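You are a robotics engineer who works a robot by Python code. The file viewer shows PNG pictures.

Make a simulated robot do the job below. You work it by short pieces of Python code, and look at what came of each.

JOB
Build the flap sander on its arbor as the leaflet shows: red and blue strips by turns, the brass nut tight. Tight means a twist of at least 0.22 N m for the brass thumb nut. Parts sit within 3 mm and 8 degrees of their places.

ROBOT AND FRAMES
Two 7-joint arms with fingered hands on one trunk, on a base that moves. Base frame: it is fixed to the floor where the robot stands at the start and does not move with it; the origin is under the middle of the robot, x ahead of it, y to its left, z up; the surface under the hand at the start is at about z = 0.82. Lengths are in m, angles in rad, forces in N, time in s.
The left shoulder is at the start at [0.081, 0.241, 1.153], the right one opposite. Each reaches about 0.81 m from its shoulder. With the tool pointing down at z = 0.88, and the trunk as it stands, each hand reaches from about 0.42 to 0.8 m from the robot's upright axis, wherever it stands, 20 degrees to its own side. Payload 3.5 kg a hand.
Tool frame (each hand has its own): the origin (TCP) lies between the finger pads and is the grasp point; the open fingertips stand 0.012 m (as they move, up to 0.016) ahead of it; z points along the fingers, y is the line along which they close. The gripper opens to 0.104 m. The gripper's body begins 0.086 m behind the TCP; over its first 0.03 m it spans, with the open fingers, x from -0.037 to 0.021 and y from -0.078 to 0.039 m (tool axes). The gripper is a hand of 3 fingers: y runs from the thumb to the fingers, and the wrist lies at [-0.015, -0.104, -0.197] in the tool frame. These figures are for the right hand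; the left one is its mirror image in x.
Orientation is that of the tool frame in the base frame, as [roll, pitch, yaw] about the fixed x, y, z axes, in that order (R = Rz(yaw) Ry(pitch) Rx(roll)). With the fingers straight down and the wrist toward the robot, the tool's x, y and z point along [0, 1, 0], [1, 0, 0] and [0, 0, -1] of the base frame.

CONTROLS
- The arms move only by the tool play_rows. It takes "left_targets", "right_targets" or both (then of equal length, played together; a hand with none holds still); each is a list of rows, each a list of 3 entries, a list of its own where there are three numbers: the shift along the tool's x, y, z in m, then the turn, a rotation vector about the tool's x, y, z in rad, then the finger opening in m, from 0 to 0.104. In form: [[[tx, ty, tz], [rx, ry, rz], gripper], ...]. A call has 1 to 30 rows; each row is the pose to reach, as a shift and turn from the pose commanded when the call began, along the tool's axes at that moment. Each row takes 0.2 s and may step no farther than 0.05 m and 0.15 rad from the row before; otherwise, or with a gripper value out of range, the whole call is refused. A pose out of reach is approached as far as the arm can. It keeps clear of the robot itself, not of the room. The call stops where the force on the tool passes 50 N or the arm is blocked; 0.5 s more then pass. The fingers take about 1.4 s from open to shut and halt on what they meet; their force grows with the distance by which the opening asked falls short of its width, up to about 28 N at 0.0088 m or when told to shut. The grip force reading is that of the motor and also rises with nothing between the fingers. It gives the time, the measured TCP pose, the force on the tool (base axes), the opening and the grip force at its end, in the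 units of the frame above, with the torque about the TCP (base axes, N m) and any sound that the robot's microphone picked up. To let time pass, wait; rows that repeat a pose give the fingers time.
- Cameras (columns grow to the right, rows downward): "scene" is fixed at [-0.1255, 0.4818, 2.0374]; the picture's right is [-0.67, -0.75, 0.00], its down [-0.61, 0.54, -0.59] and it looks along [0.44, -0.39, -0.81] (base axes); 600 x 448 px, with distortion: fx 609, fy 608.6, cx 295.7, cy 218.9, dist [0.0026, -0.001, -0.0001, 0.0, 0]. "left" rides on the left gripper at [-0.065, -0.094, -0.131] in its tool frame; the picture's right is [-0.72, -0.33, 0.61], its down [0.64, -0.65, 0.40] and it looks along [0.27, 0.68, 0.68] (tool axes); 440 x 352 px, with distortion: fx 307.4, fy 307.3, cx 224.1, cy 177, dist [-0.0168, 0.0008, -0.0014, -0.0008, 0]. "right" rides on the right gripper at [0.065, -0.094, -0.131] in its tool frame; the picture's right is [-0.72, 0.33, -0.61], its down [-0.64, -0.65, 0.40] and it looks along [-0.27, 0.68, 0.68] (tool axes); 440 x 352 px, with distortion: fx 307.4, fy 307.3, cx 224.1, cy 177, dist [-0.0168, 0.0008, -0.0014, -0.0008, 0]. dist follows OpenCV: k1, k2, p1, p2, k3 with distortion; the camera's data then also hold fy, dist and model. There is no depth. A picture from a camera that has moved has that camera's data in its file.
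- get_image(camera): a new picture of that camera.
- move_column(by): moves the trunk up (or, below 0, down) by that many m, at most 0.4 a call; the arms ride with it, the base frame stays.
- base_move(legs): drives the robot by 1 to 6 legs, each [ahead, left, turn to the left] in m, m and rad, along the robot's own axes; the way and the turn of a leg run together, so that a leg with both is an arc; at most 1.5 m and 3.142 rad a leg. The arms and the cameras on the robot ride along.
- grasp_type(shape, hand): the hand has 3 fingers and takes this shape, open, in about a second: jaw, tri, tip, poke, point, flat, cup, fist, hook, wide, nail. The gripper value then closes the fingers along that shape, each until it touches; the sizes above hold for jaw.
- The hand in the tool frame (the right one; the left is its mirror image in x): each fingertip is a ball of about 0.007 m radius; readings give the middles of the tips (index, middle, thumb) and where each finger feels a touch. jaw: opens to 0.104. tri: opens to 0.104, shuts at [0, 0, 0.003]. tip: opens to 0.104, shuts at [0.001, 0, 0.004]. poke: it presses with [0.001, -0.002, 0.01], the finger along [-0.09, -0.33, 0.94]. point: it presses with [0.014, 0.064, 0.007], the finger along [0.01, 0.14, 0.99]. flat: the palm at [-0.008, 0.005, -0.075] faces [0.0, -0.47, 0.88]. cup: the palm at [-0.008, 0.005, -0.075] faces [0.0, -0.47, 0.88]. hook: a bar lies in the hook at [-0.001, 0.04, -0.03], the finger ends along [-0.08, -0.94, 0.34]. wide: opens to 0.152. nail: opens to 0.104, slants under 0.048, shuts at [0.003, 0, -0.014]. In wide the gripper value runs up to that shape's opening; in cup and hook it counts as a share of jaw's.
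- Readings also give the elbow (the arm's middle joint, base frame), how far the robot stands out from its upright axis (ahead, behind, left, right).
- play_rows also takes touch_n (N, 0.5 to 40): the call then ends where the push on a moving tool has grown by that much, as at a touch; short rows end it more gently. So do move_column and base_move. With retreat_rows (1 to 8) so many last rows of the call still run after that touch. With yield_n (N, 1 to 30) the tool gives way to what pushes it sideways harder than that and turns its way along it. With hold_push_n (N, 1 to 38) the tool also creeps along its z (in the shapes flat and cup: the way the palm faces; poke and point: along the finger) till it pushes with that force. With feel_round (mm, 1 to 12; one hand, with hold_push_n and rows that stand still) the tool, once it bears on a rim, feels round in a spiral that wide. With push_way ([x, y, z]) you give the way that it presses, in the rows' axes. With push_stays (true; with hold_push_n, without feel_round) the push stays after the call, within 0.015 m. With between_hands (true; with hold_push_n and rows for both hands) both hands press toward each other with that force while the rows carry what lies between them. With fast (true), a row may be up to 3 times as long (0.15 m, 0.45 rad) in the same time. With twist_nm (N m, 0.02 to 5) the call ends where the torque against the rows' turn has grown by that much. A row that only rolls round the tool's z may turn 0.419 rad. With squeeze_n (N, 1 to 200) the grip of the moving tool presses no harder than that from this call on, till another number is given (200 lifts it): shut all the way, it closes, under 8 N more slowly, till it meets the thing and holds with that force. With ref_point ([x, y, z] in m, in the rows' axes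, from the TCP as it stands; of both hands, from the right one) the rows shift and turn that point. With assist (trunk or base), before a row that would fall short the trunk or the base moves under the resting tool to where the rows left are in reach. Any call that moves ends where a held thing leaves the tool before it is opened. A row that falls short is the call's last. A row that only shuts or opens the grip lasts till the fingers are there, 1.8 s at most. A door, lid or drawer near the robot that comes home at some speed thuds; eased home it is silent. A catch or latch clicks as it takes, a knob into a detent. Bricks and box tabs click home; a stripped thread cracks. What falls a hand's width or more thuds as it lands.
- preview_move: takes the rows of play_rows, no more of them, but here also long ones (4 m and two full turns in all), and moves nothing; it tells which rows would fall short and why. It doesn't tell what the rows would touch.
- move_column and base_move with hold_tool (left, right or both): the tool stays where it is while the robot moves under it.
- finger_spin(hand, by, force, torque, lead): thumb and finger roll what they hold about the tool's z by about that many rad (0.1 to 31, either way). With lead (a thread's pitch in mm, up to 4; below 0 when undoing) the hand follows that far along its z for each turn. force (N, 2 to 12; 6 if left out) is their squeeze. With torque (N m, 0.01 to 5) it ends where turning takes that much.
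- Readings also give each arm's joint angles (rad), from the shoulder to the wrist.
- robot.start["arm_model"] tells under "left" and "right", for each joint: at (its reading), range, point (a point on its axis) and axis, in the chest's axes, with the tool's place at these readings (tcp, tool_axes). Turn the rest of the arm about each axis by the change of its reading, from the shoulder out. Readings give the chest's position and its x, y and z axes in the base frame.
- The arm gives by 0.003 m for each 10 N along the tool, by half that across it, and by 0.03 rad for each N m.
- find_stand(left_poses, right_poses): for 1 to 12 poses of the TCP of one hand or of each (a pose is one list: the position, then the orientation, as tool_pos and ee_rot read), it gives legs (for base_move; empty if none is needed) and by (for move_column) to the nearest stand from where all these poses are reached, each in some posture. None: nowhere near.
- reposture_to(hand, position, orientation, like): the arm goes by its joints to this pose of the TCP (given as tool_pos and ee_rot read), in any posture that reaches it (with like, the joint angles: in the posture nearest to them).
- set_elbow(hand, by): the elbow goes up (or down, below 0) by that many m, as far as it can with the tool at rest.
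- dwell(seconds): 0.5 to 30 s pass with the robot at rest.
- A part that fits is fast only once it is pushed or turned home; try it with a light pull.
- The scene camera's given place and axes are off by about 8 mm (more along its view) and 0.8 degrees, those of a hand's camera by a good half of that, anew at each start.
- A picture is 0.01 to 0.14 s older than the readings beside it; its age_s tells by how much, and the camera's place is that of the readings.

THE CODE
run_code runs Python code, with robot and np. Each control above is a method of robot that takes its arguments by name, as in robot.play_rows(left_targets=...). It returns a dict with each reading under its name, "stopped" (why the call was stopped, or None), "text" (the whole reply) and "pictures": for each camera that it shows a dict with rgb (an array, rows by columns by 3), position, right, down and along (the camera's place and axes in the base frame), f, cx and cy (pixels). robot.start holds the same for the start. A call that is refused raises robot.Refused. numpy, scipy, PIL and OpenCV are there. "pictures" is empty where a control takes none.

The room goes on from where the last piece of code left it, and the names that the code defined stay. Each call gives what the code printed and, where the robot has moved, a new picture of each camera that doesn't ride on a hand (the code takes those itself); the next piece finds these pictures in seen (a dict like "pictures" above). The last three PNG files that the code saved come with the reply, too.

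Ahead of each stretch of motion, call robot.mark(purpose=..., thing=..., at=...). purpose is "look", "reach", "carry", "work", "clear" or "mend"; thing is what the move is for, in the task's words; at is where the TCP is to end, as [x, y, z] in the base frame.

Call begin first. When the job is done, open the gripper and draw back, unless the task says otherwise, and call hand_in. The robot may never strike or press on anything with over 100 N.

Request:
begin()

```text
The code runs in /workdir/runs/start0.
time_s: 0.0
left_tool_pos: [0.4073, 0.2418, 1.1781]
left_ee_rot: [-3.14, -0.001, 1.574]
left_wrist_force: [-0.5, 0.1, 0.2]
left_moment: [0.03, 0.0, 0.02]
left_width: 0.1037
left_gripper_force: 0.0
left_shape: jaw
left_fingertips: [[-0.0059, 0.0571, 0.0031], [0.0107, 0.0594, 0.0037], [0.0006, -0.0593, 0.0029]]
left_joint angles: [1.904, 0.948, -0.819, 2.199, 1.541, -2.011, 1.14]
left_elbow: [0.2681, 0.4727, 1.2032]
right_tool_pos: [0.5513, -0.133, 1.1821]
right_ee_rot: [3.141, -0.001, 1.571]
right_wrist_force: [0.8, 0.1, 0.4]
right_moment: [-0.01, -0.03, -0.03]
right_width: 0.1036
right_gripper_force: 0.1
right_shape: jaw
right_fingertips: [[0.0055, 0.058, 0.0031], [-0.0102, 0.0592, 0.0037], [-0.0001, -0.0597, 0.0021]]
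right_joint angles: [1.799, 0.394, -0.841, 1.63, 1.002, -2.011, 0.902]
right_elbow: [0.3651, -0.3357, 1.1885]
trunk travel left (down, up): [-0.25, 0.504]
robot x, y, heading: [0.0009, -0.0005, -0.001]
stands out: [0.627, 0.24, 0.547, 0.412]
chest position: [0.0609, 0.0003, 1.1562]
chest axes: [[0.9853, 0.0, -0.1709], [0.0, 1.0, 0.0], [0.1709, 0.0, 0.9853]]
at 0 s; pictures: scene
```

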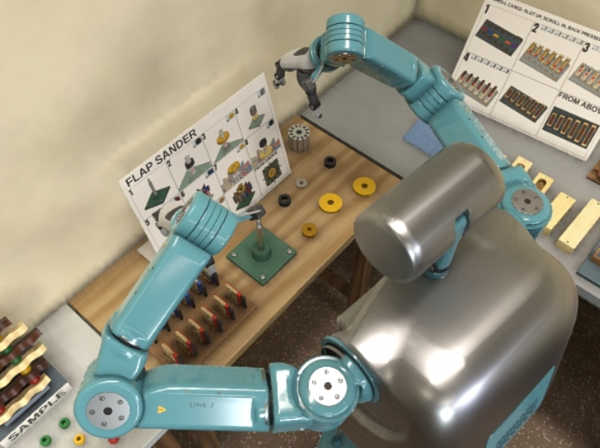

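```python
from PIL import Image
import cv2, json
print(robot.start.keys())
print(robot.start['text'])
def save(p,name,s=2):
    im=Image.fromarray(p['rgb']); im=im.resize((im.width*s,im.height*s),Image.LANCZOS); im.save(name)
P={}
for c in ['scene','left','right']:
    r=robot.get_image(camera=c)
    P[c]=r['pictures'][c]
    print({k:v for k,v in P[c].items() if k!='rgb'})
    save(P[c],c+'0.png',3 if c!='scene' else 2)
print(robot.start['arm_model'])
```

```text
dict_keys(['stopped', 'text', 'time_s', 'left_tool_pos', 'left_ee_rot', 'left_wrist_force', 'left_moment', 'left_width', 'left_gripper_force', 'left_shape', 'left_fingertips', 'left_joint angles', 'left_elbow', 'right_tool_pos', 'right_ee_rot', 'right_wrist_force', 'right_moment', 'right_width', 'right_gripper_force', 'right_shape', 'right_fingertips', 'right_joint angles', 'right_elbow', 'trunk travel left (down, up)', 'robot x, y, heading', 'stands out', 'chest position', 'chest axes', 'pictures', 'arm_model'])
time_s: 0.0
left_tool_pos: [0.4073, 0.2418, 1.1781]
left_ee_rot: [-3.14, -0.001, 1.574]
left_wrist_force: [-0.5, 0.1, 0.2]
left_moment: [0.03, 0.0, 0.02]
left_width: 0.1037
left_gripper_force: 0.0
left_shape: jaw
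left_fingertips: [[-0.0059, 0.0571, 0.0031], [0.0107, 0.0594, 0.0037], [0.0006, -0.0593, 0.0029]]
left_joint angles: [1.904, 0.948, -0.819, 2.199, 1.541, -2.011, 1.14]
left_elbow: [0.2681, 0.4727, 1.2032]
right_tool_pos: [0.5513, -0.133, 1.1821]
right_ee_rot: [3.141, -0.001, 1.571]
right_wrist_force: [0.8, 0.1, 0.4]
right_moment: [-0.01, -0.03, -0.03]
right_width: 0.1036
right_gripper_force: 0.1
right_shape: jaw
right_fingertips: [[0.0055, 0.058, 0.0031], [-0.0102, 0.0592, 0.0037], [-0.0001, -0.0597, 0.0021]]
right_joint angles: [1.799, 0.394, -0.841, 1.63, 1.002, -2.011, 0.902]
right_elbow: [0.3651, -0.3357, 1.1885]
trunk travel left (down, up): [-0.25, 0.504]
robot x, y, heading: [0.0009, -0.0005, -0.001]
stands out: [0.627, 0.24, 0.547, 0.412]
chest position: [0.0609, 0.0003, 1.1562]
chest axes: [[0.9853, 0.0, -0.1709], [0.0, 1.0, 0.0], [0.1709, 0.0, 0.9853]]
{'position': array([-0.1255,  0.4818,  2.0374]), 'right': array([-0.6654, -0.7464,  0.    ]), 'down': array([-0.6053,  0.5396, -0.5852]), 'along': array([ 0.4368, -0.3894, -0.8109]), 'f': 609.0, 'cx': 295.7, 'cy': 218.9, 'fy': 608.6, 'dist': array([ 0.0026, -0.001 , -0.0001,  0.    ,  0.    ]), 'model': 'radial', 'age_s': 0.093}
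{'position': array([0.3132, 0.1773, 1.3106]), 'right': array([-0.3243, -0.7206, -0.6128]), 'down': array([-0.6546,  0.6386, -0.4044]), 'along': array([ 0.6828,  0.27  , -0.6789]), 'f': 307.4, 'cx': 224.1, 'cy': 177.0, 'fy': 307.3, 'dist': array([-0.0168,  0.0008, -0.0014, -0.0008,  0.    ]), 'model': 'radial', 'age_s': 0.097}
{'position': array([ 0.4575, -0.0677,  1.3142]), 'right': array([ 0.3272, -0.7191,  0.6131]), 'down': array([-0.6538, -0.6406, -0.4026]), 'along': array([ 0.6822, -0.2692, -0.6798]), 'f': 307.4, 'cx': 224.1, 'cy': 177.0, 'fy': 307.3, 'dist': array([-0.0168,  0.0008, -0.0014, -0.0008,  0.    ]), 'model': 'radial', 'age_s': 0.101}
{'left': {'at': [1.90346, 0.94841, -0.81926, 2.19946, 1.5413, -2.0101, 1.14005], 'range': [[-1.15192, 2.96706], [-0.40143, 2.56563], [-2.56563, 2.56563], [0.03491, 2.51327], [-2.86234, 2.86234], [-2.00713, 2.00713], [-3.00197, 3.00197]], 'point': [[0.02, 0.1735, 0.0], [0.02, 0.2405, 0.0], [0.0699, 0.314, 0.0172], [0.1959, 0.4733, 0.0815], [0.2099, 0.4118, 0.1506], [0.2003, 0.2561, 0.2579], [0.2404, 0.2561, 0.2203]], 'axis': [[0.0, -1.0, 0.0], [-0.3266, 0.0, 0.9452], [-0.5509, -0.8125, -0.1904], [0.763, -0.398, -0.5093], [0.0505, 0.8223, -0.5669], [-0.6217, -0.4183, -0.6622], [-0.7289, -0.0004, 0.6846]], 'slides': [False, False, False, False, False, False, False], 'tcp': [0.3368, 0.2411, 0.0813], 'tool_axes': [[-0.0009, 1.0, -0.0003], [0.9854, 0.001, 0.1701], [0.1701, -0.0002, -0.9854]]}, 'right': {'at': [1.80013, 0.39444, -0.84212, 1.63031, 1.00164, -2.00992, 0.90216], 'range': [[-1.15192, 2.96706], [-0.40143, 2.56563], [-2.56563, 2.56563], [0.03491, 2.51327], [-2.86234, 2.86234], [-2.00713, 2.00713], [-3.00197, 3.00197]], 'point': [[0.02, -0.1735, 0.0], [0.02, -0.2405, 0.0], [0.1014, -0.2753, 0.019], [0.2948, -0.3366, 0.0838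], [0.3274, -0.2832, 0.1534], [0.3415, -0.1487, 0.2859], [0.3816, -0.1487, 0.2482]], 'axis': [[0.0, -1.0, 0.0], [0.2273, 0.0, -0.9738], [0.899, -0.3843, 0.2098], [-0.4188, -0.6148, 0.6683], [0.0742, 0.7104, 0.6999], [0.5367, -0.62, 0.5724], [0.7292, -0.0005, -0.6843]], 'slides': [False, False, False, False, False, False, False], 'tcp': [0.478, -0.1337, 0.1093], 'tool_axes': [[0.0004, 1.0, -0.0003], [0.9853, -0.0004, 0.1706], [0.1706, -0.0003, -0.9853]]}}
at 0 s; pictures: scene0.png, left0.png, right0.png
```

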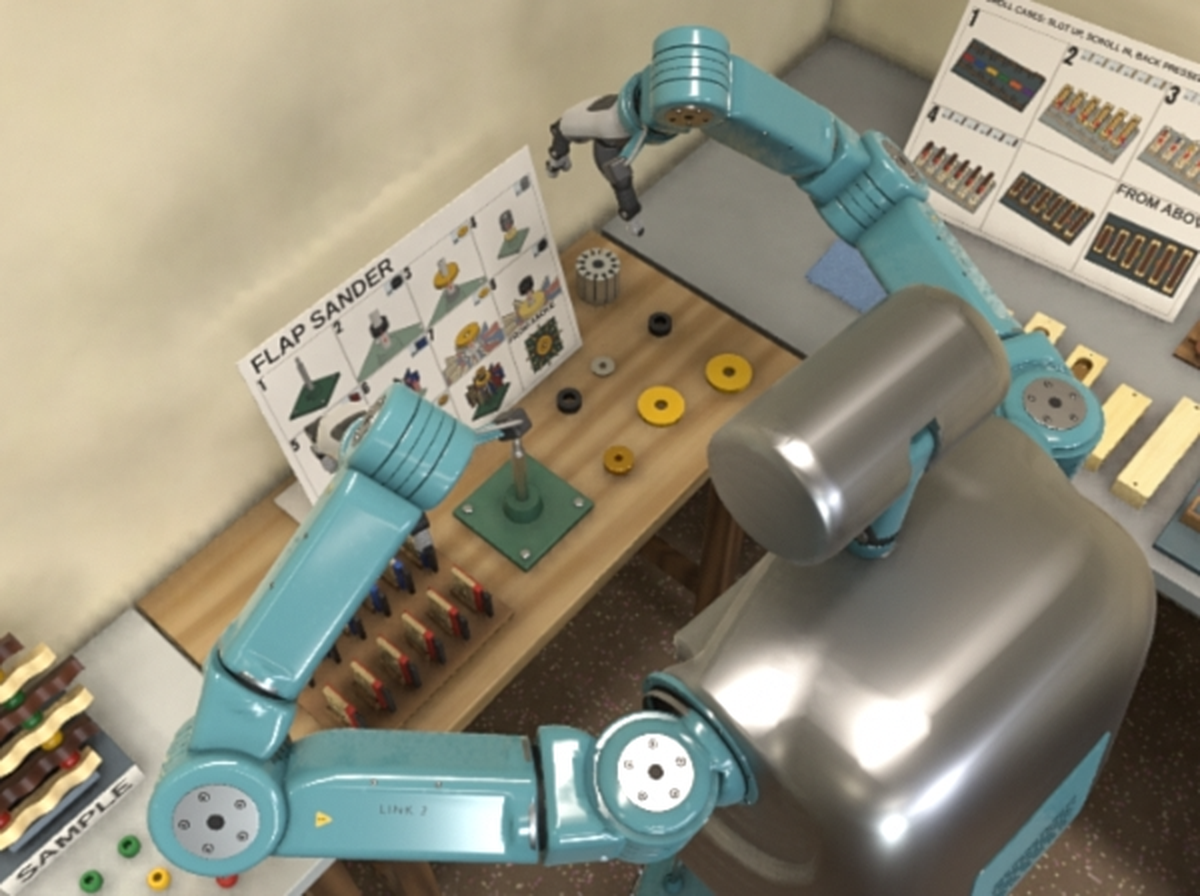

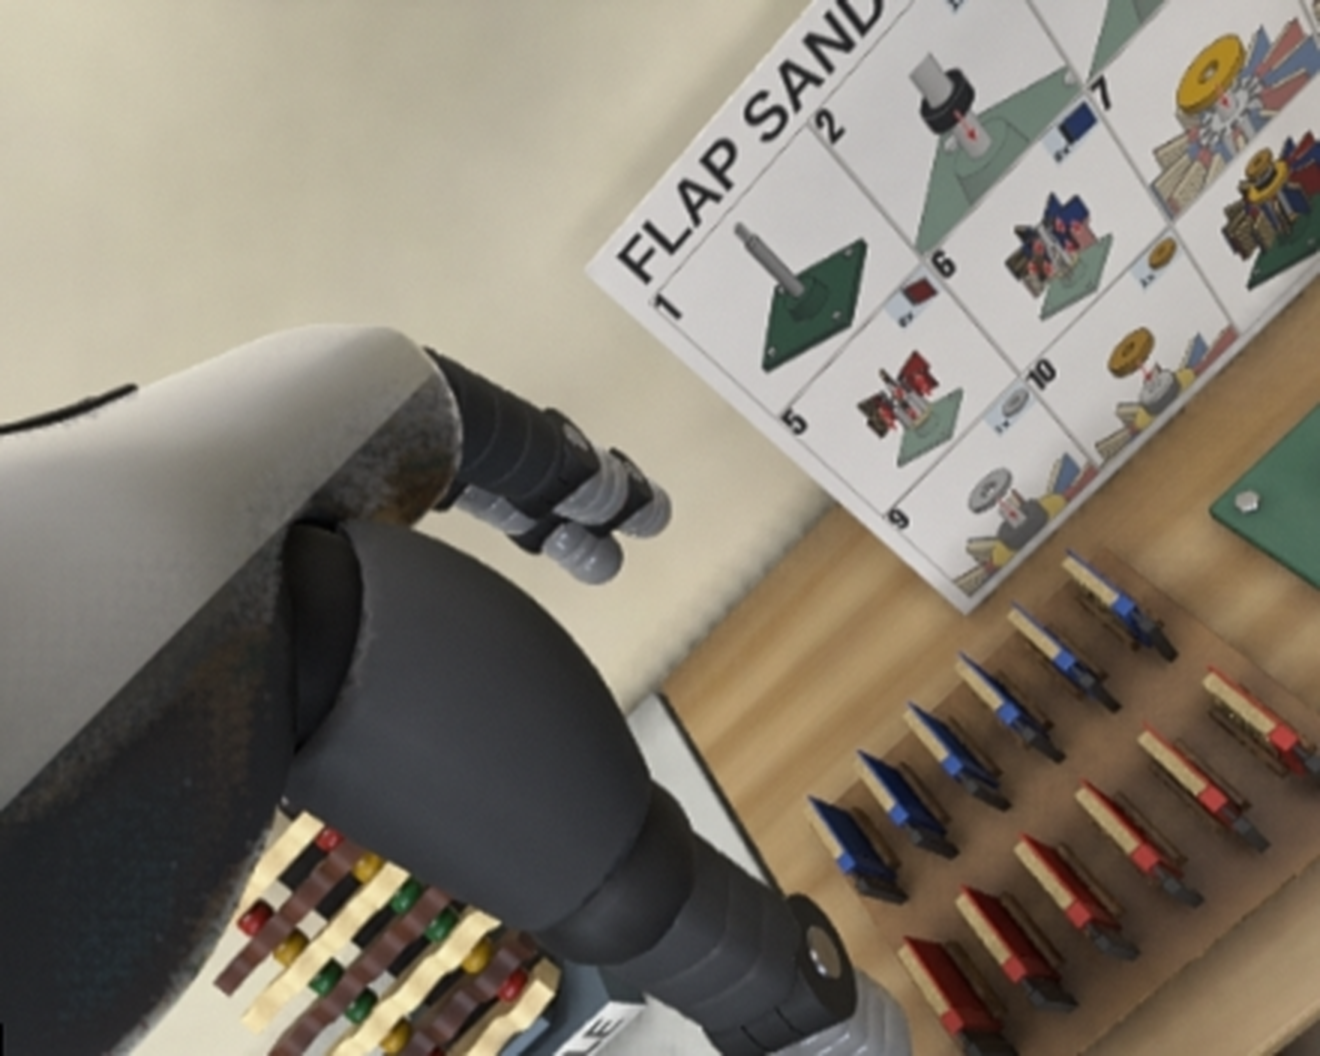

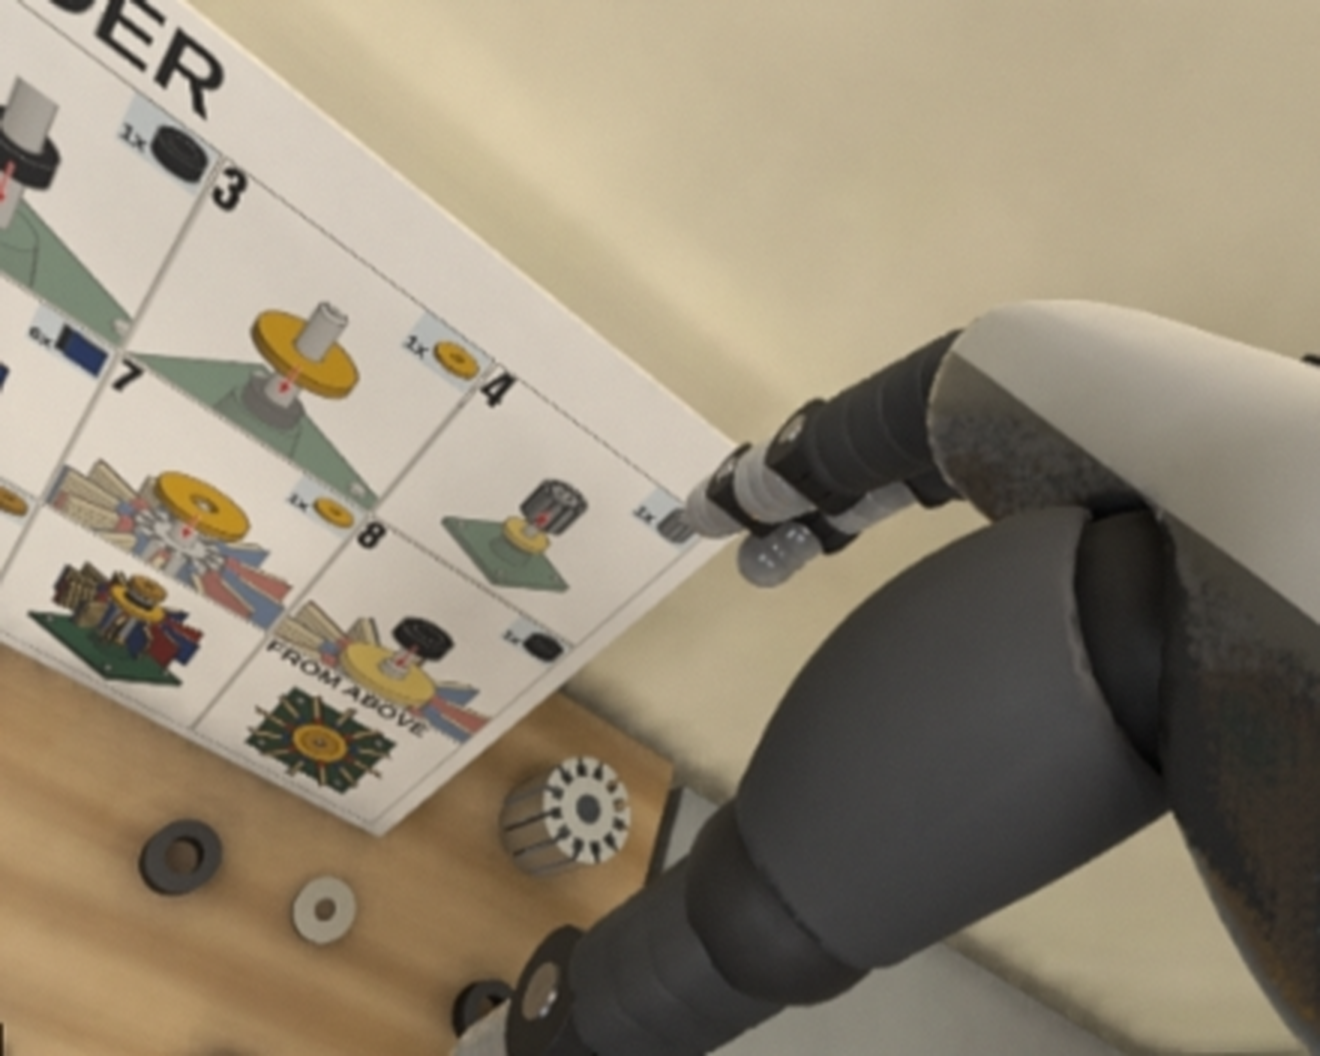

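```python
def snap(c,n=4):
    ims=[];p=None
    for i in range(n):
        p=robot.get_image(camera=c)['pictures'][c]; ims.append(p['rgb'].astype(np.float32))
    p=dict(p); p['rgb']=np.clip(np.mean(ims,0)+.5,0,255).astype(np.uint8); return p
def crop(p,box,name,s=6,grid=0,rot=0):
    rgb=p['rgb'] if isinstance(p,dict) else p
    im=Image.fromarray(rgb).crop(box); im=im.resize((im.width*s,im.height*s),Image.BICUBIC)
    a=np.array(im)
    if grid:
        for u in range((box[0]//grid+1)*grid,box[2],grid):
            x=int((u-box[0]+.5)*s); cv2.line(a,(x,0),(x,8),(255,255,255),1); cv2.putText(a,str(u),(x-12,20),0,.4,(255,255,255),1)
        for v in range((box[1]//grid+1)*grid,box[3],grid):
            y=int((v-box[1]+.5)*s); cv2.line(a,(0,y),(8,y),(255,255,255),1); cv2.putText(a,str(v),(10,y+4),0,.4,(255,255,255),1)
    im=Image.fromarray(a)
    if rot: im=im.rotate(rot,Image.BICUBIC,expand=True)
    im.save(name)
S0=snap('scene',8);L0=snap('left',8);R0=snap('right',8)
crop(S0,(215,110,395,295),'a.png',7,10)
crop(L0,(190,0,440,215),'b.png',5,0,-45)
crop(R0,(0,0,260,352),'c.png',4,0,35)
```

```text
at 0 s; pictures: a.png, b.png, c.png
```

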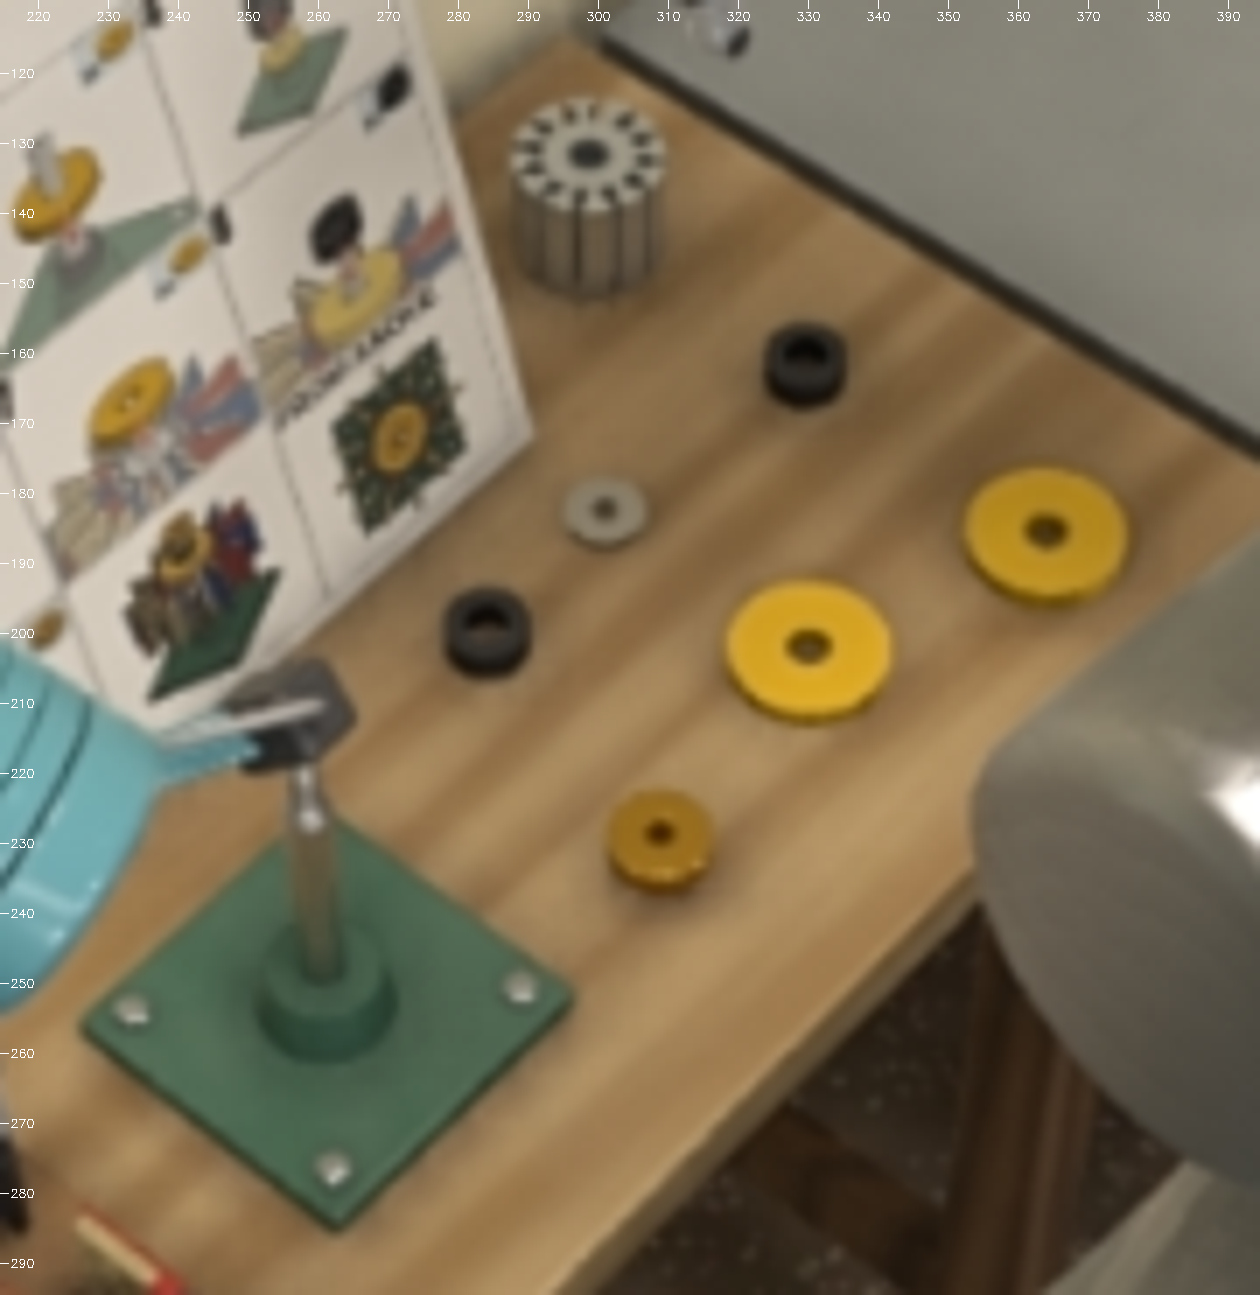

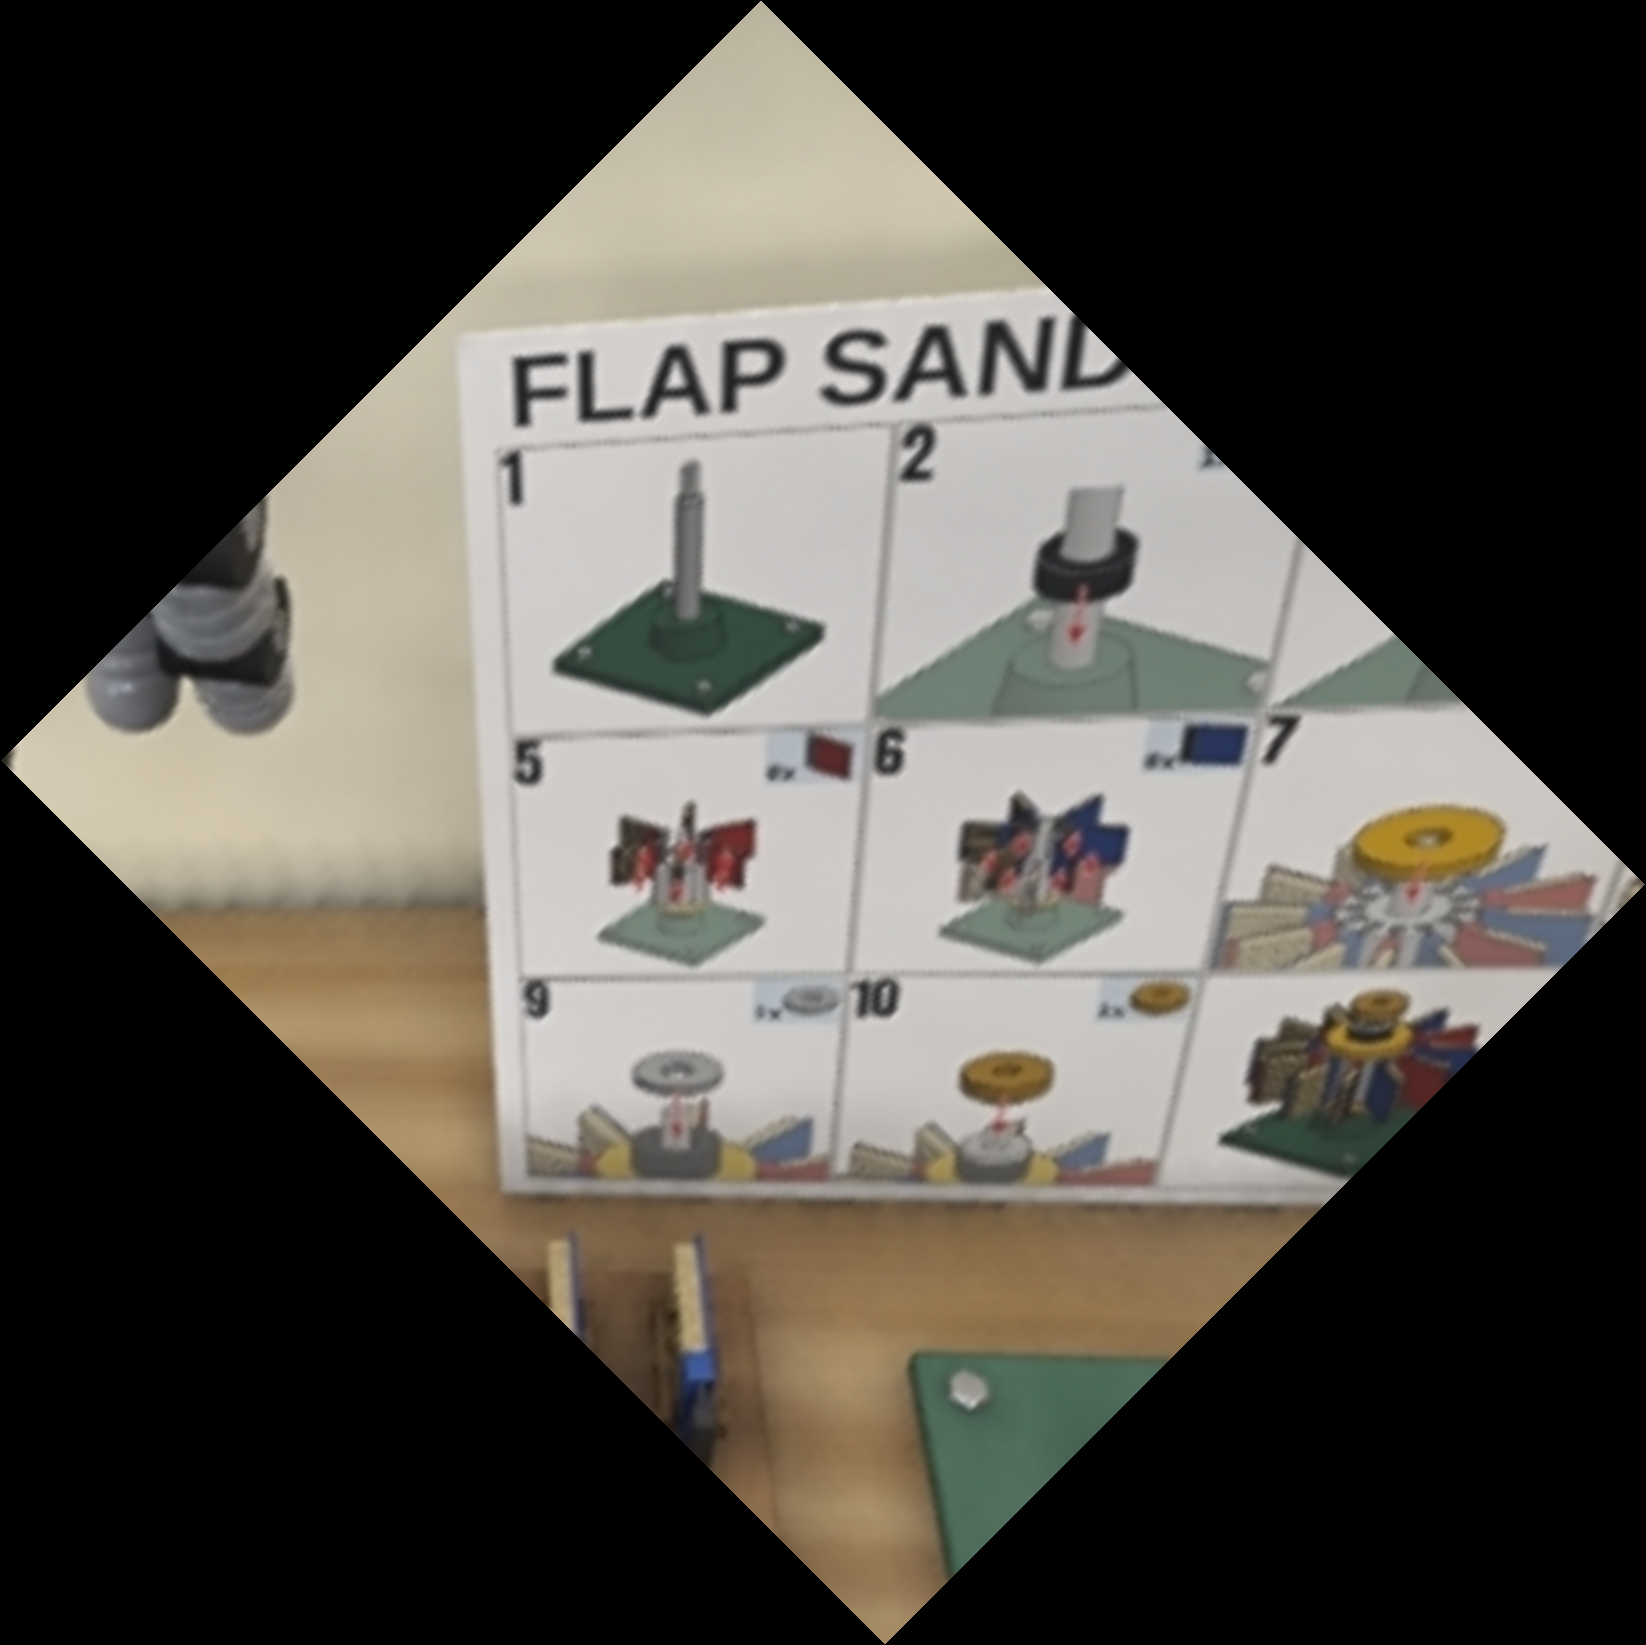

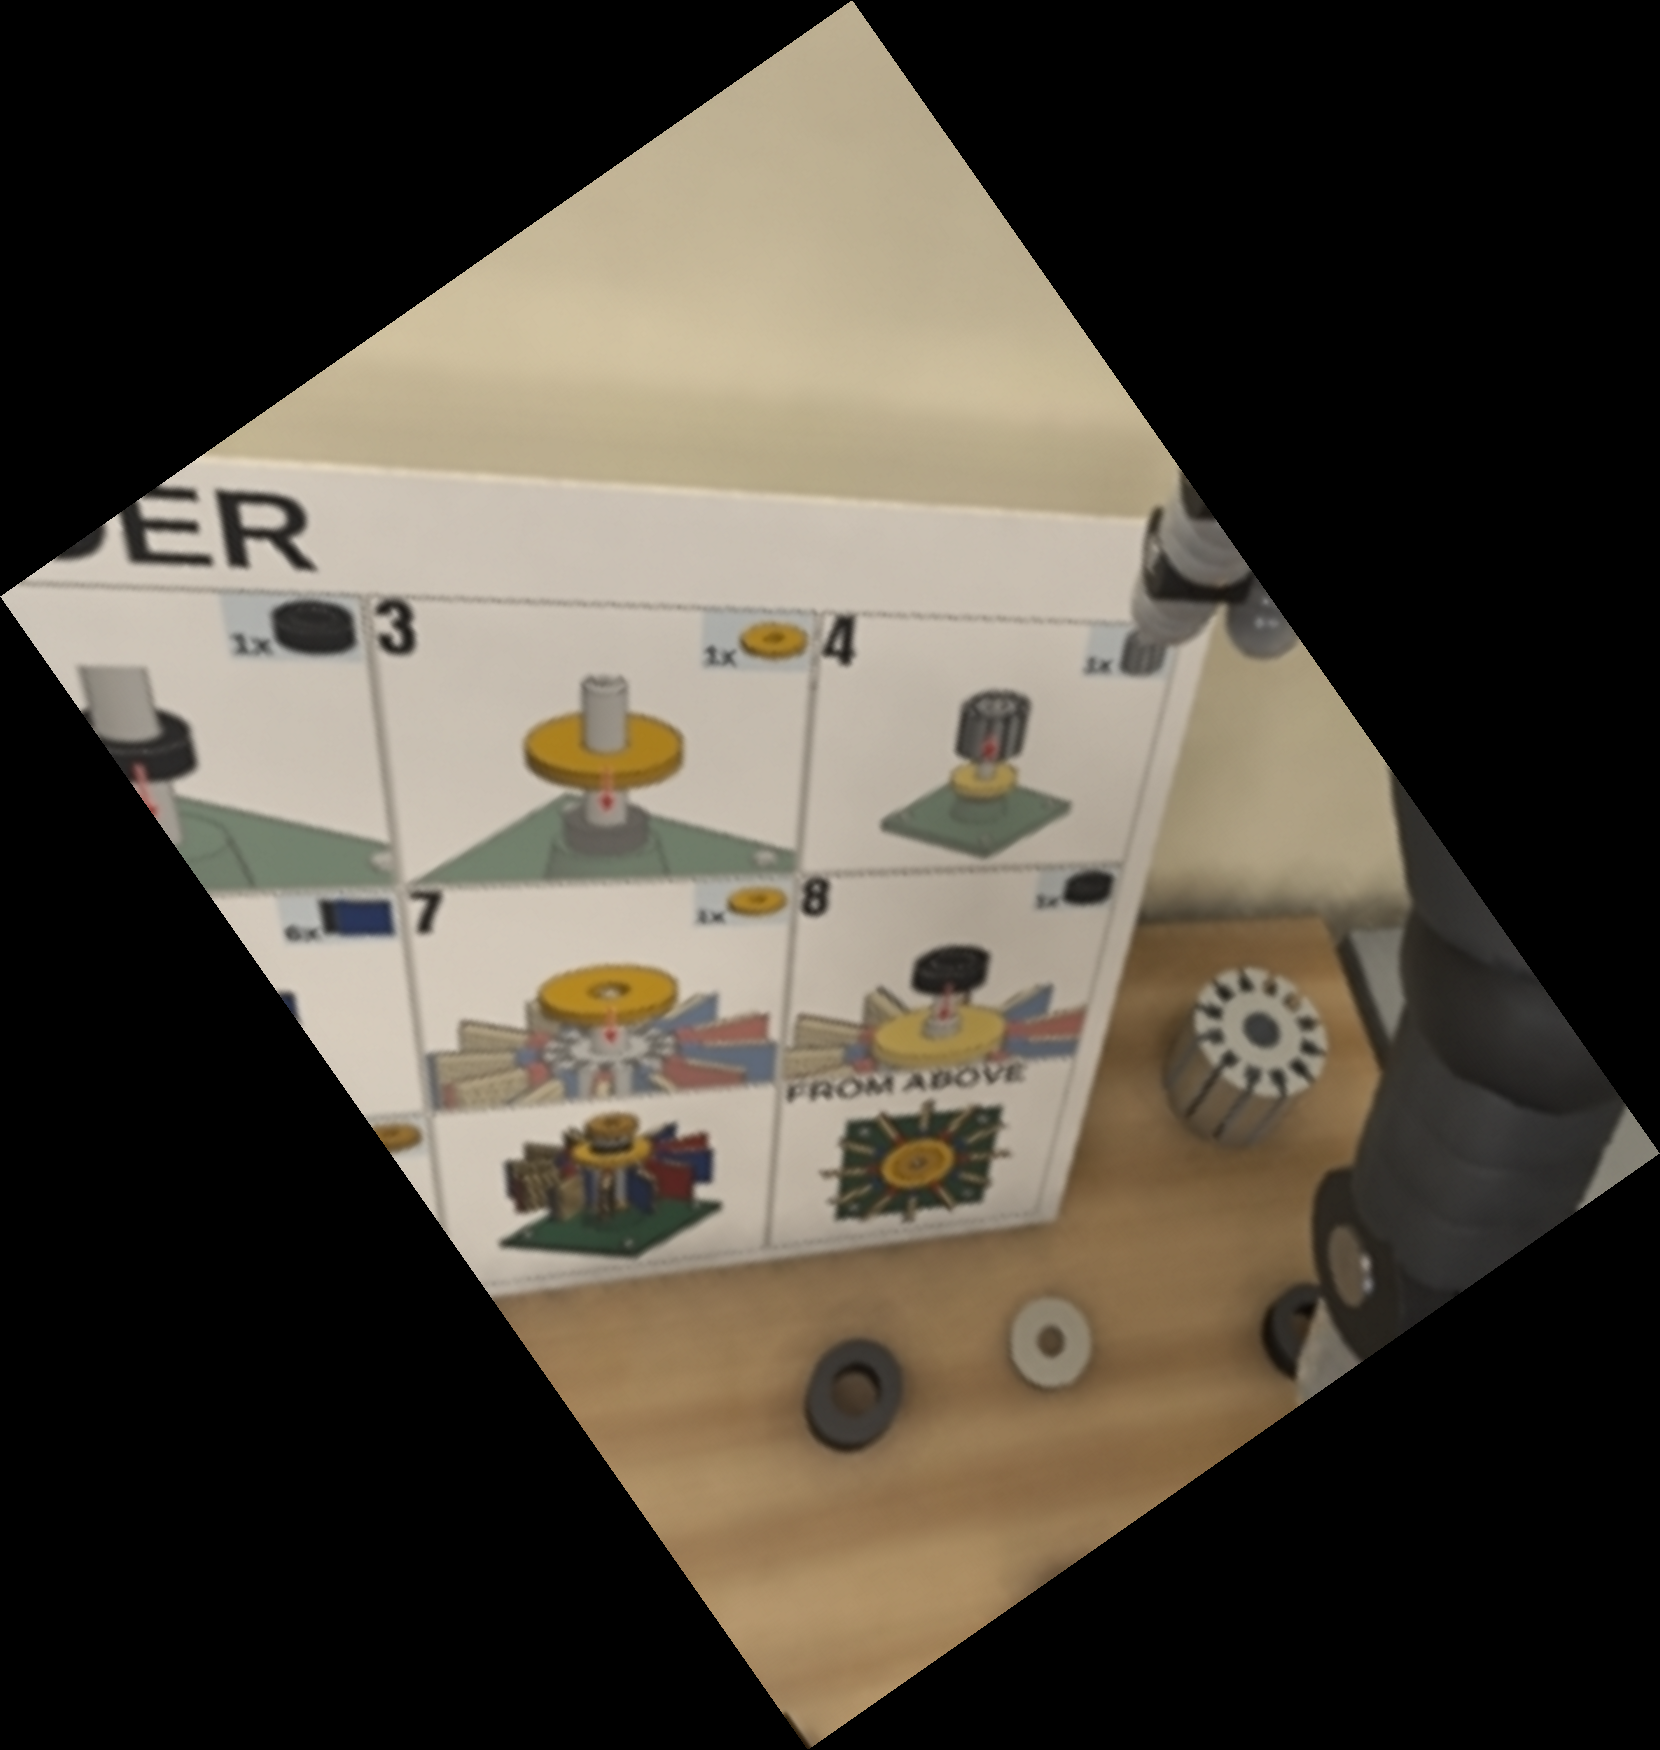

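```python
from scipy.spatial.transform import Rotation as Rot, Slerp
from scipy.optimize import least_squares
np.set_printoptions(precision=4,suppress=True,linewidth=150)
def camR(p):
    R=np.array([p['right'],p['down'],p['along']]).T
    u,s,vt=np.linalg.svd(R); return u@vt
def Kof(p): return np.array([[p['f'],0,p['cx']],[0,p['fy'],p['cy']],[0,0,1.]])
def ray(p,uv):
    n=cv2.undistortPoints(np.array(uv,float).reshape(-1,1,2),Kof(p),np.array(p['dist'],float)).reshape(-1,2)
    d=np.c_[n,np.ones(len(n))]@camR(p).T
    d/=np.linalg.norm(d,axis=1)[:,None]
    return d[0] if np.ndim(uv)==1 else d
def onz(p,uv,z):
    d=ray(p,uv); o=np.array(p['position'])
    return o+d*((z-o[2])/d[...,2])[...,None]
def proj(p,X):
    X=np.array(X,float); c=(X.reshape(-1,3)-p['position'])@camR(p)
    x=c[:,0]/c[:,2];y=c[:,1]/c[:,2];k1,k2,p1,p2,k3=p['dist'];r2=x*x+y*y;f=1+k1*r2+k2*r2*r2
    xd=x*f+2*p1*x*y+p2*(r2+2*x*x); yd=y*f+p1*(r2+2*y*y)+2*p2*x*y
    uv=np.c_[p['f']*xd+p['cx'],p['fy']*yd+p['cy']]
    return uv[0] if X.ndim==1 else uv
def tri(obs):
    A=np.zeros((3,3));b=np.zeros(3)
    for p,uv in obs:
        d=ray(p,uv);M=np.eye(3)-np.outer(d,d);A+=M;b+=M@p['position']
    X=np.linalg.solve(A,b); return X,[np.round(proj(p,X)-uv,1) for p,uv in obs]
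def c2p(box,s,x,y): return np.array([box[0]+x/s-.5,box[1]+y/s-.5])
bx=(215,110,395,295)
sp={'hubtop':(589,153),'ringB':(805,353),'washer':(604,509),'ringA':(487,620),'flA':(809,646),'flB':(1046,530),'nut':(660,832),
'bolt1':(132,1009),'bolt2':(521,988),'bolt3':(333,1167),'c1':(82,1023),'c2':(574,993),'c3':(335,1226),'boss':(322,970)}
SP={k:c2p(bx,7,*v) for k,v in sp.items()}
for k,v in SP.items(): print(k,v,onz(S0,v,.825))
print('hub',tri([(S0,SP['hubtop']),(R0,np.array([588,808])/3-.5)]))
print('washer',tri([(S0,SP['washer']),(R0,np.array([325,909])/3-.5)]))
print('ringA',tri([(S0,SP['ringA']),(R0,np.array([185,852])/3-.5)]))
print('bolt1',tri([(S0,SP['bolt1']),(L0,np.array([1247,501])/3-.5)]))
crop(L0,(255,170,440,352),'a.png',7,10)
crop(S0,(130,230,280,380),'b.png',8,10)
crop(R0,(30,240,230,352),'c.png',7,10)
```

```text
hubtop [298.6429 131.3571] [ 0.7431 -0.3033  0.825 ]
ringB [329.5    159.9286] [ 0.6116 -0.2948  0.825 ]
washer [300.7857 182.2143] [ 0.6056 -0.1875  0.825 ]
ringA [284.0714 198.0714] [ 0.5954 -0.1216  0.825 ]
flA [330.0714 201.7857] [ 0.5098 -0.1999  0.825 ]
flB [363.9286 185.2143] [ 0.4908 -0.3014  0.825 ]
nut [308.7857 228.3571] [ 0.4853 -0.1053  0.825 ]
bolt1 [233.3571 253.6429] [0.5499 0.0766 0.825 ]
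bolt2 [288.9286 250.6429] [ 0.4691 -0.0268  0.825 ]
bolt3 [262.0714 276.2143] [0.4577 0.0655 0.825 ]
c1 [226.2143 255.6429] [0.5567 0.0926 0.825 ]
c2 [296.5    251.3571] [ 0.4557 -0.0388  0.825 ]
c3 [262.3571 284.6429] [0.4402 0.0792 0.825 ]
boss [260.5    248.0714] [0.5194 0.0188 0.825 ]
hub (array([ 0.6708, -0.2451,  0.9203]), [array([2.1, 0.2]), array([-0.8, -3.6])])
washer (array([ 0.5839, -0.1743,  0.8554]), [array([2., 0.]), array([-0.7, -3.6])])
ringA (array([ 0.5723, -0.1083,  0.8573]), [array([1.9, 0.3]), array([-0.1, -3.7])])
bolt1 (array([0.5221, 0.093 , 0.8744]), [array([0.1, 0.1]), array([-0.2, -0.1])])
at 0 s; pictures: a.png, b.png, c.png
```

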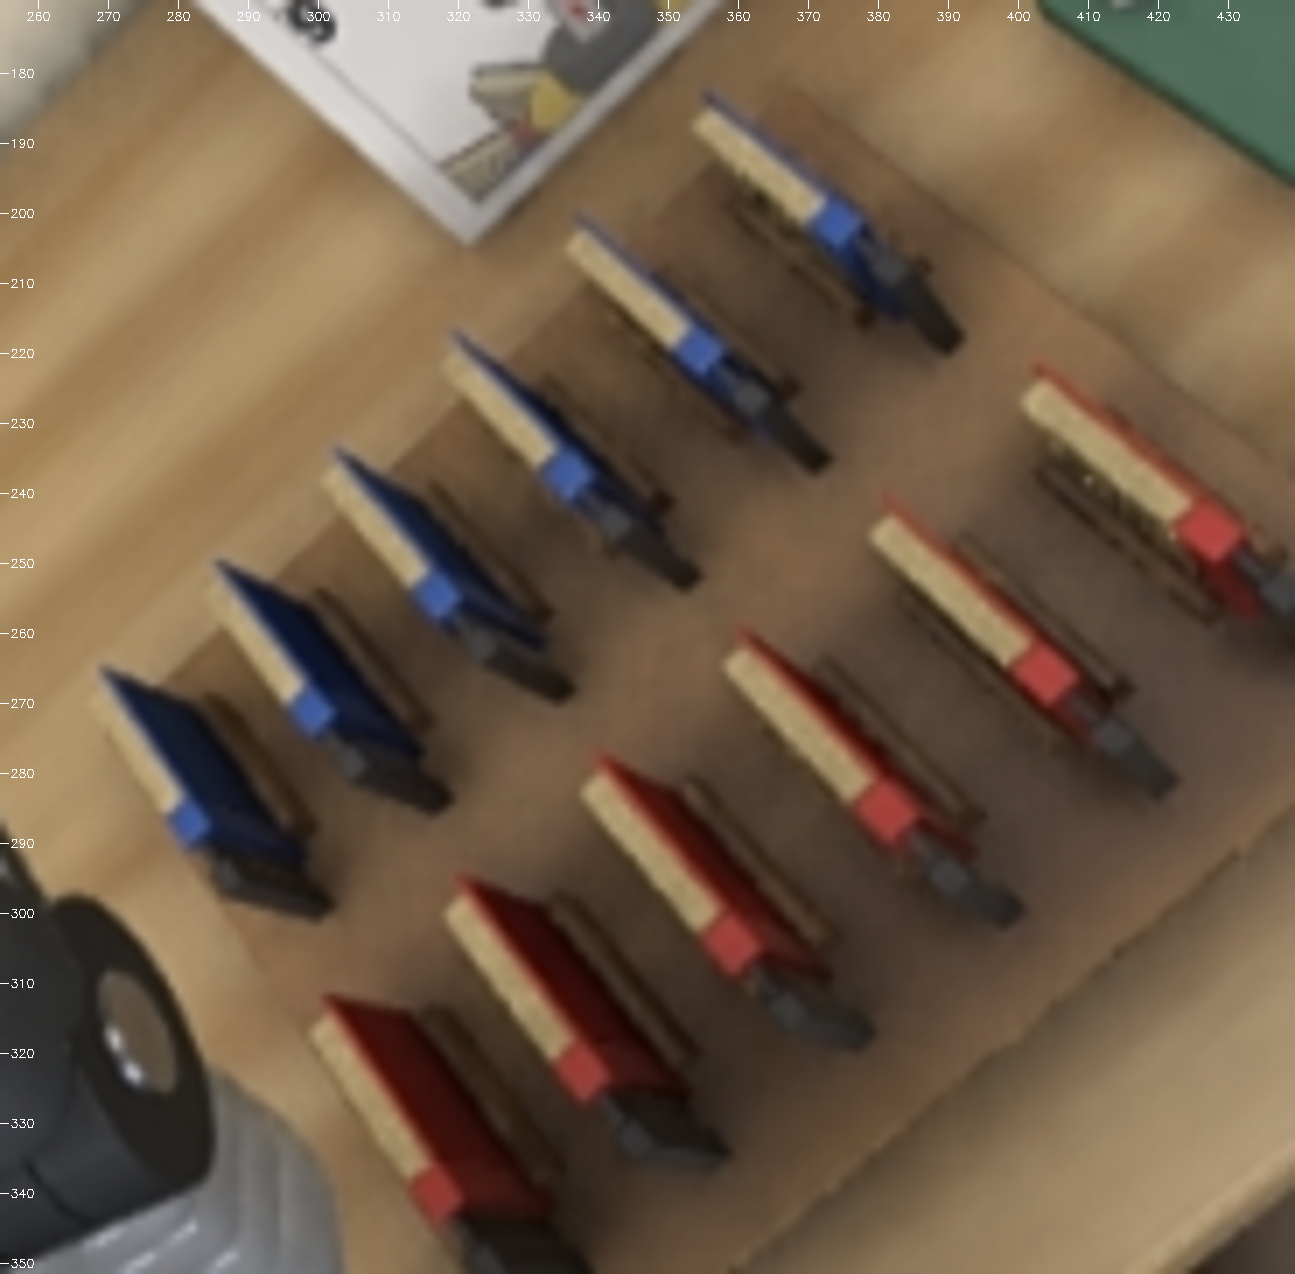

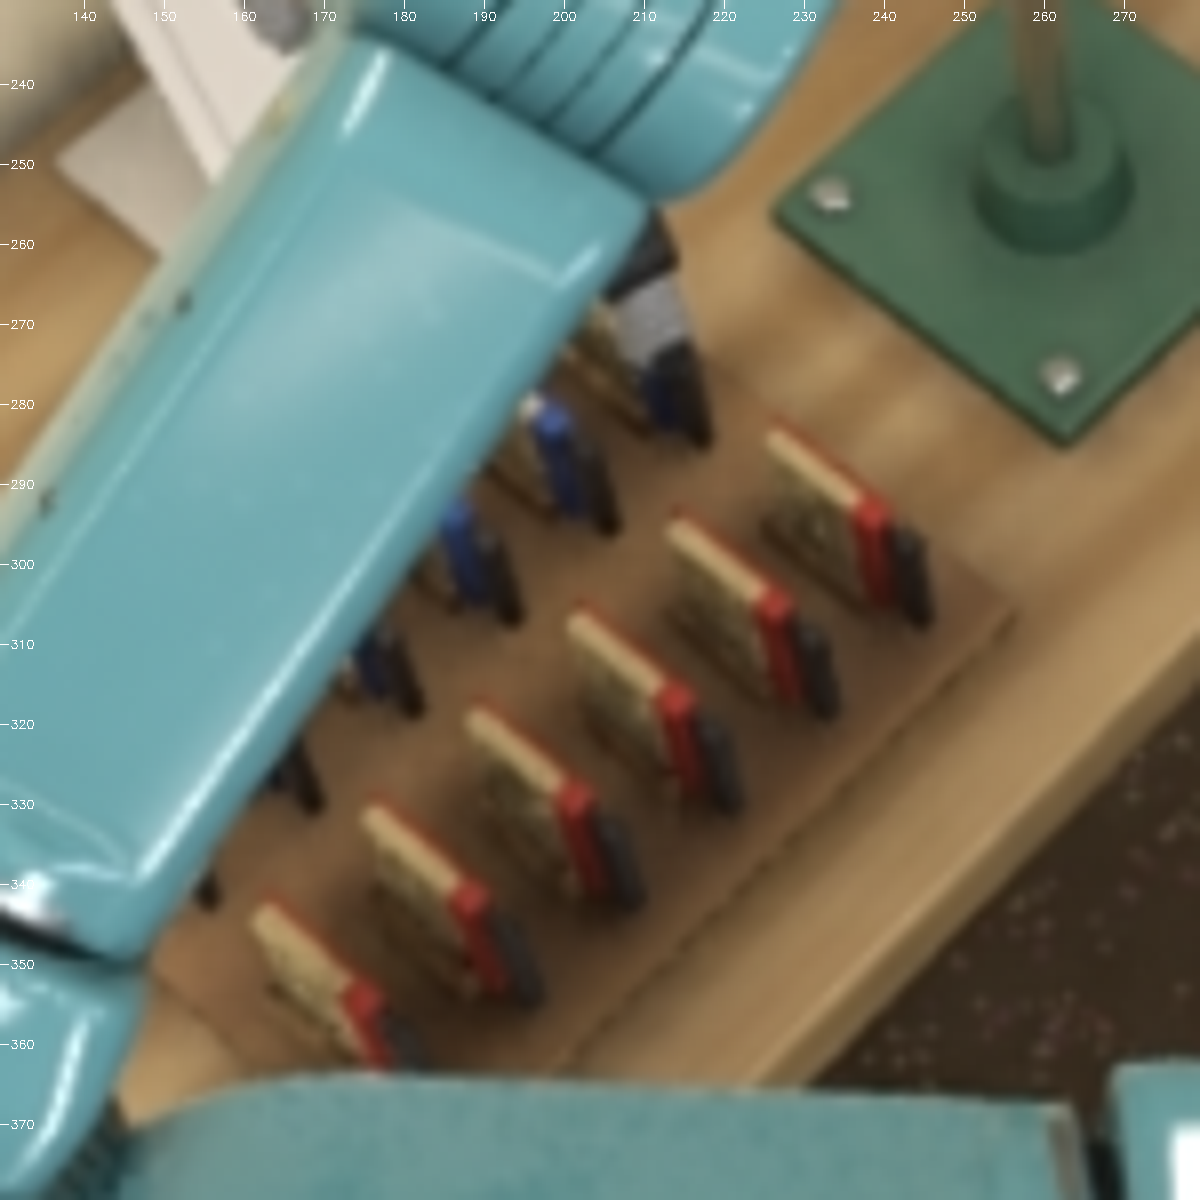

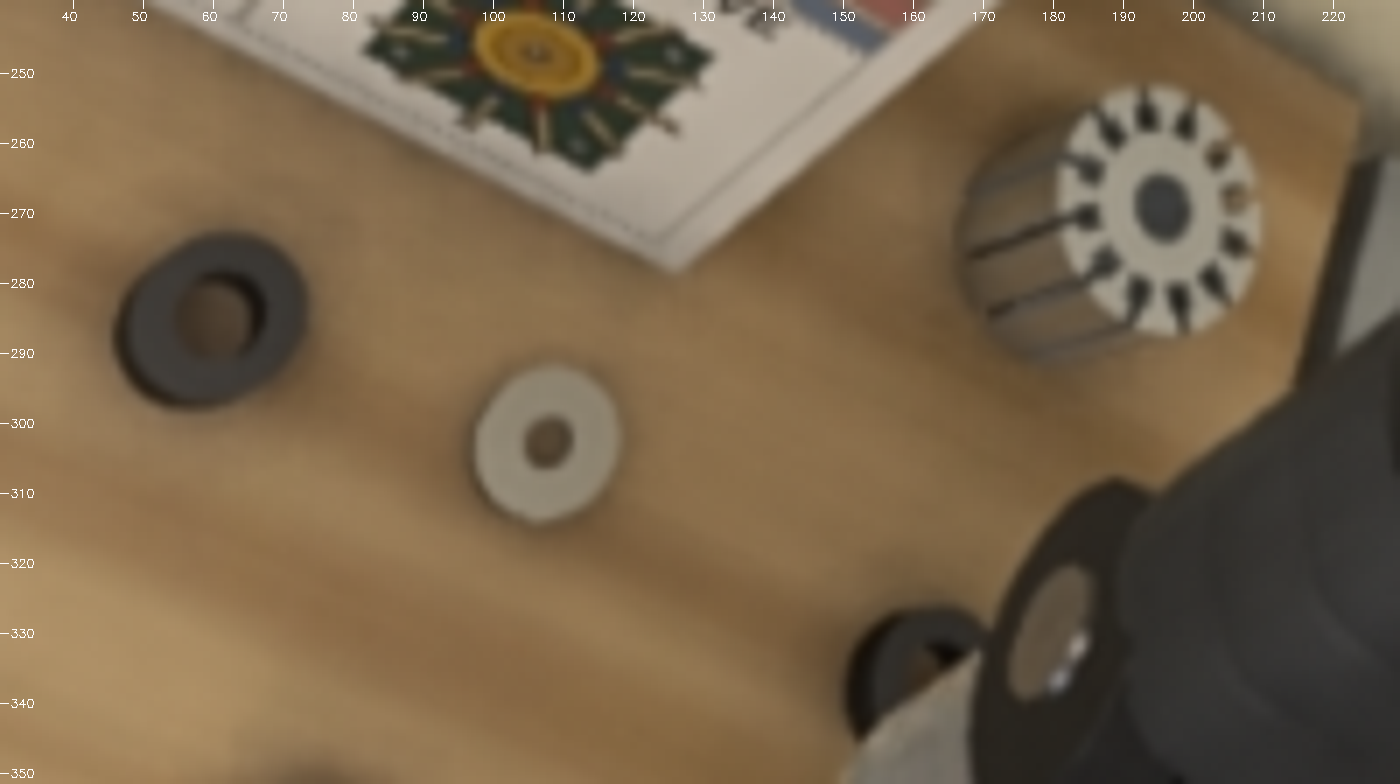

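```python
crop(S0,(110,60,310,260),'a.png',6,10)
crop(L0,(170,130,330,352),'b.png',6,10)
crop(R0,(120,110,300,352),'c.png',6,10)
st=robot.start
def pose(r,h): return np.array(r[h+'_tool_pos']),Rot.from_euler('xyz',r[h+'_ee_rot']).as_matrix()
for h,p in (('left',L0),('right',R0)):
    t,R=pose(st,h)
    for f in st[h+'_fingertips']:
        X=t+R@np.array(f); print(h,proj(p,X),proj(S0,X))
    print(R.T@(p['position']-t),R.T@camR(p))
r=robot.get_image(camera='left'); print(r.keys()); print(r['text'])
```

```text
left [212.0942 167.4412] [174.7038 227.6045]
left [195.0263 180.9545] [166.0483 232.2618]
left [280.9779 345.0087] [212.6566 272.869 ]
[-0.0641 -0.0945 -0.1324] [[-0.7202  0.6403  0.2671]
 [-0.3257 -0.652   0.6847]
 [ 0.6126  0.4061  0.6781]]
right [238.3284 167.4905] [279.1074  87.2615]
right [253.9745 181.2043] [284.4731  83.7396]
right [168.329  346.9483] [320.1542 116.0073]
[ 0.0655 -0.0937 -0.1321] [[-0.7186 -0.6409 -0.27  ]
 [ 0.3274 -0.6542  0.6818]
 [-0.6136  0.4015  0.6799]]
dict_keys(['stopped', 'text', 'taken', 'pictures'])
taken
at 0 s; pictures: a.png, b.png, c.png
```

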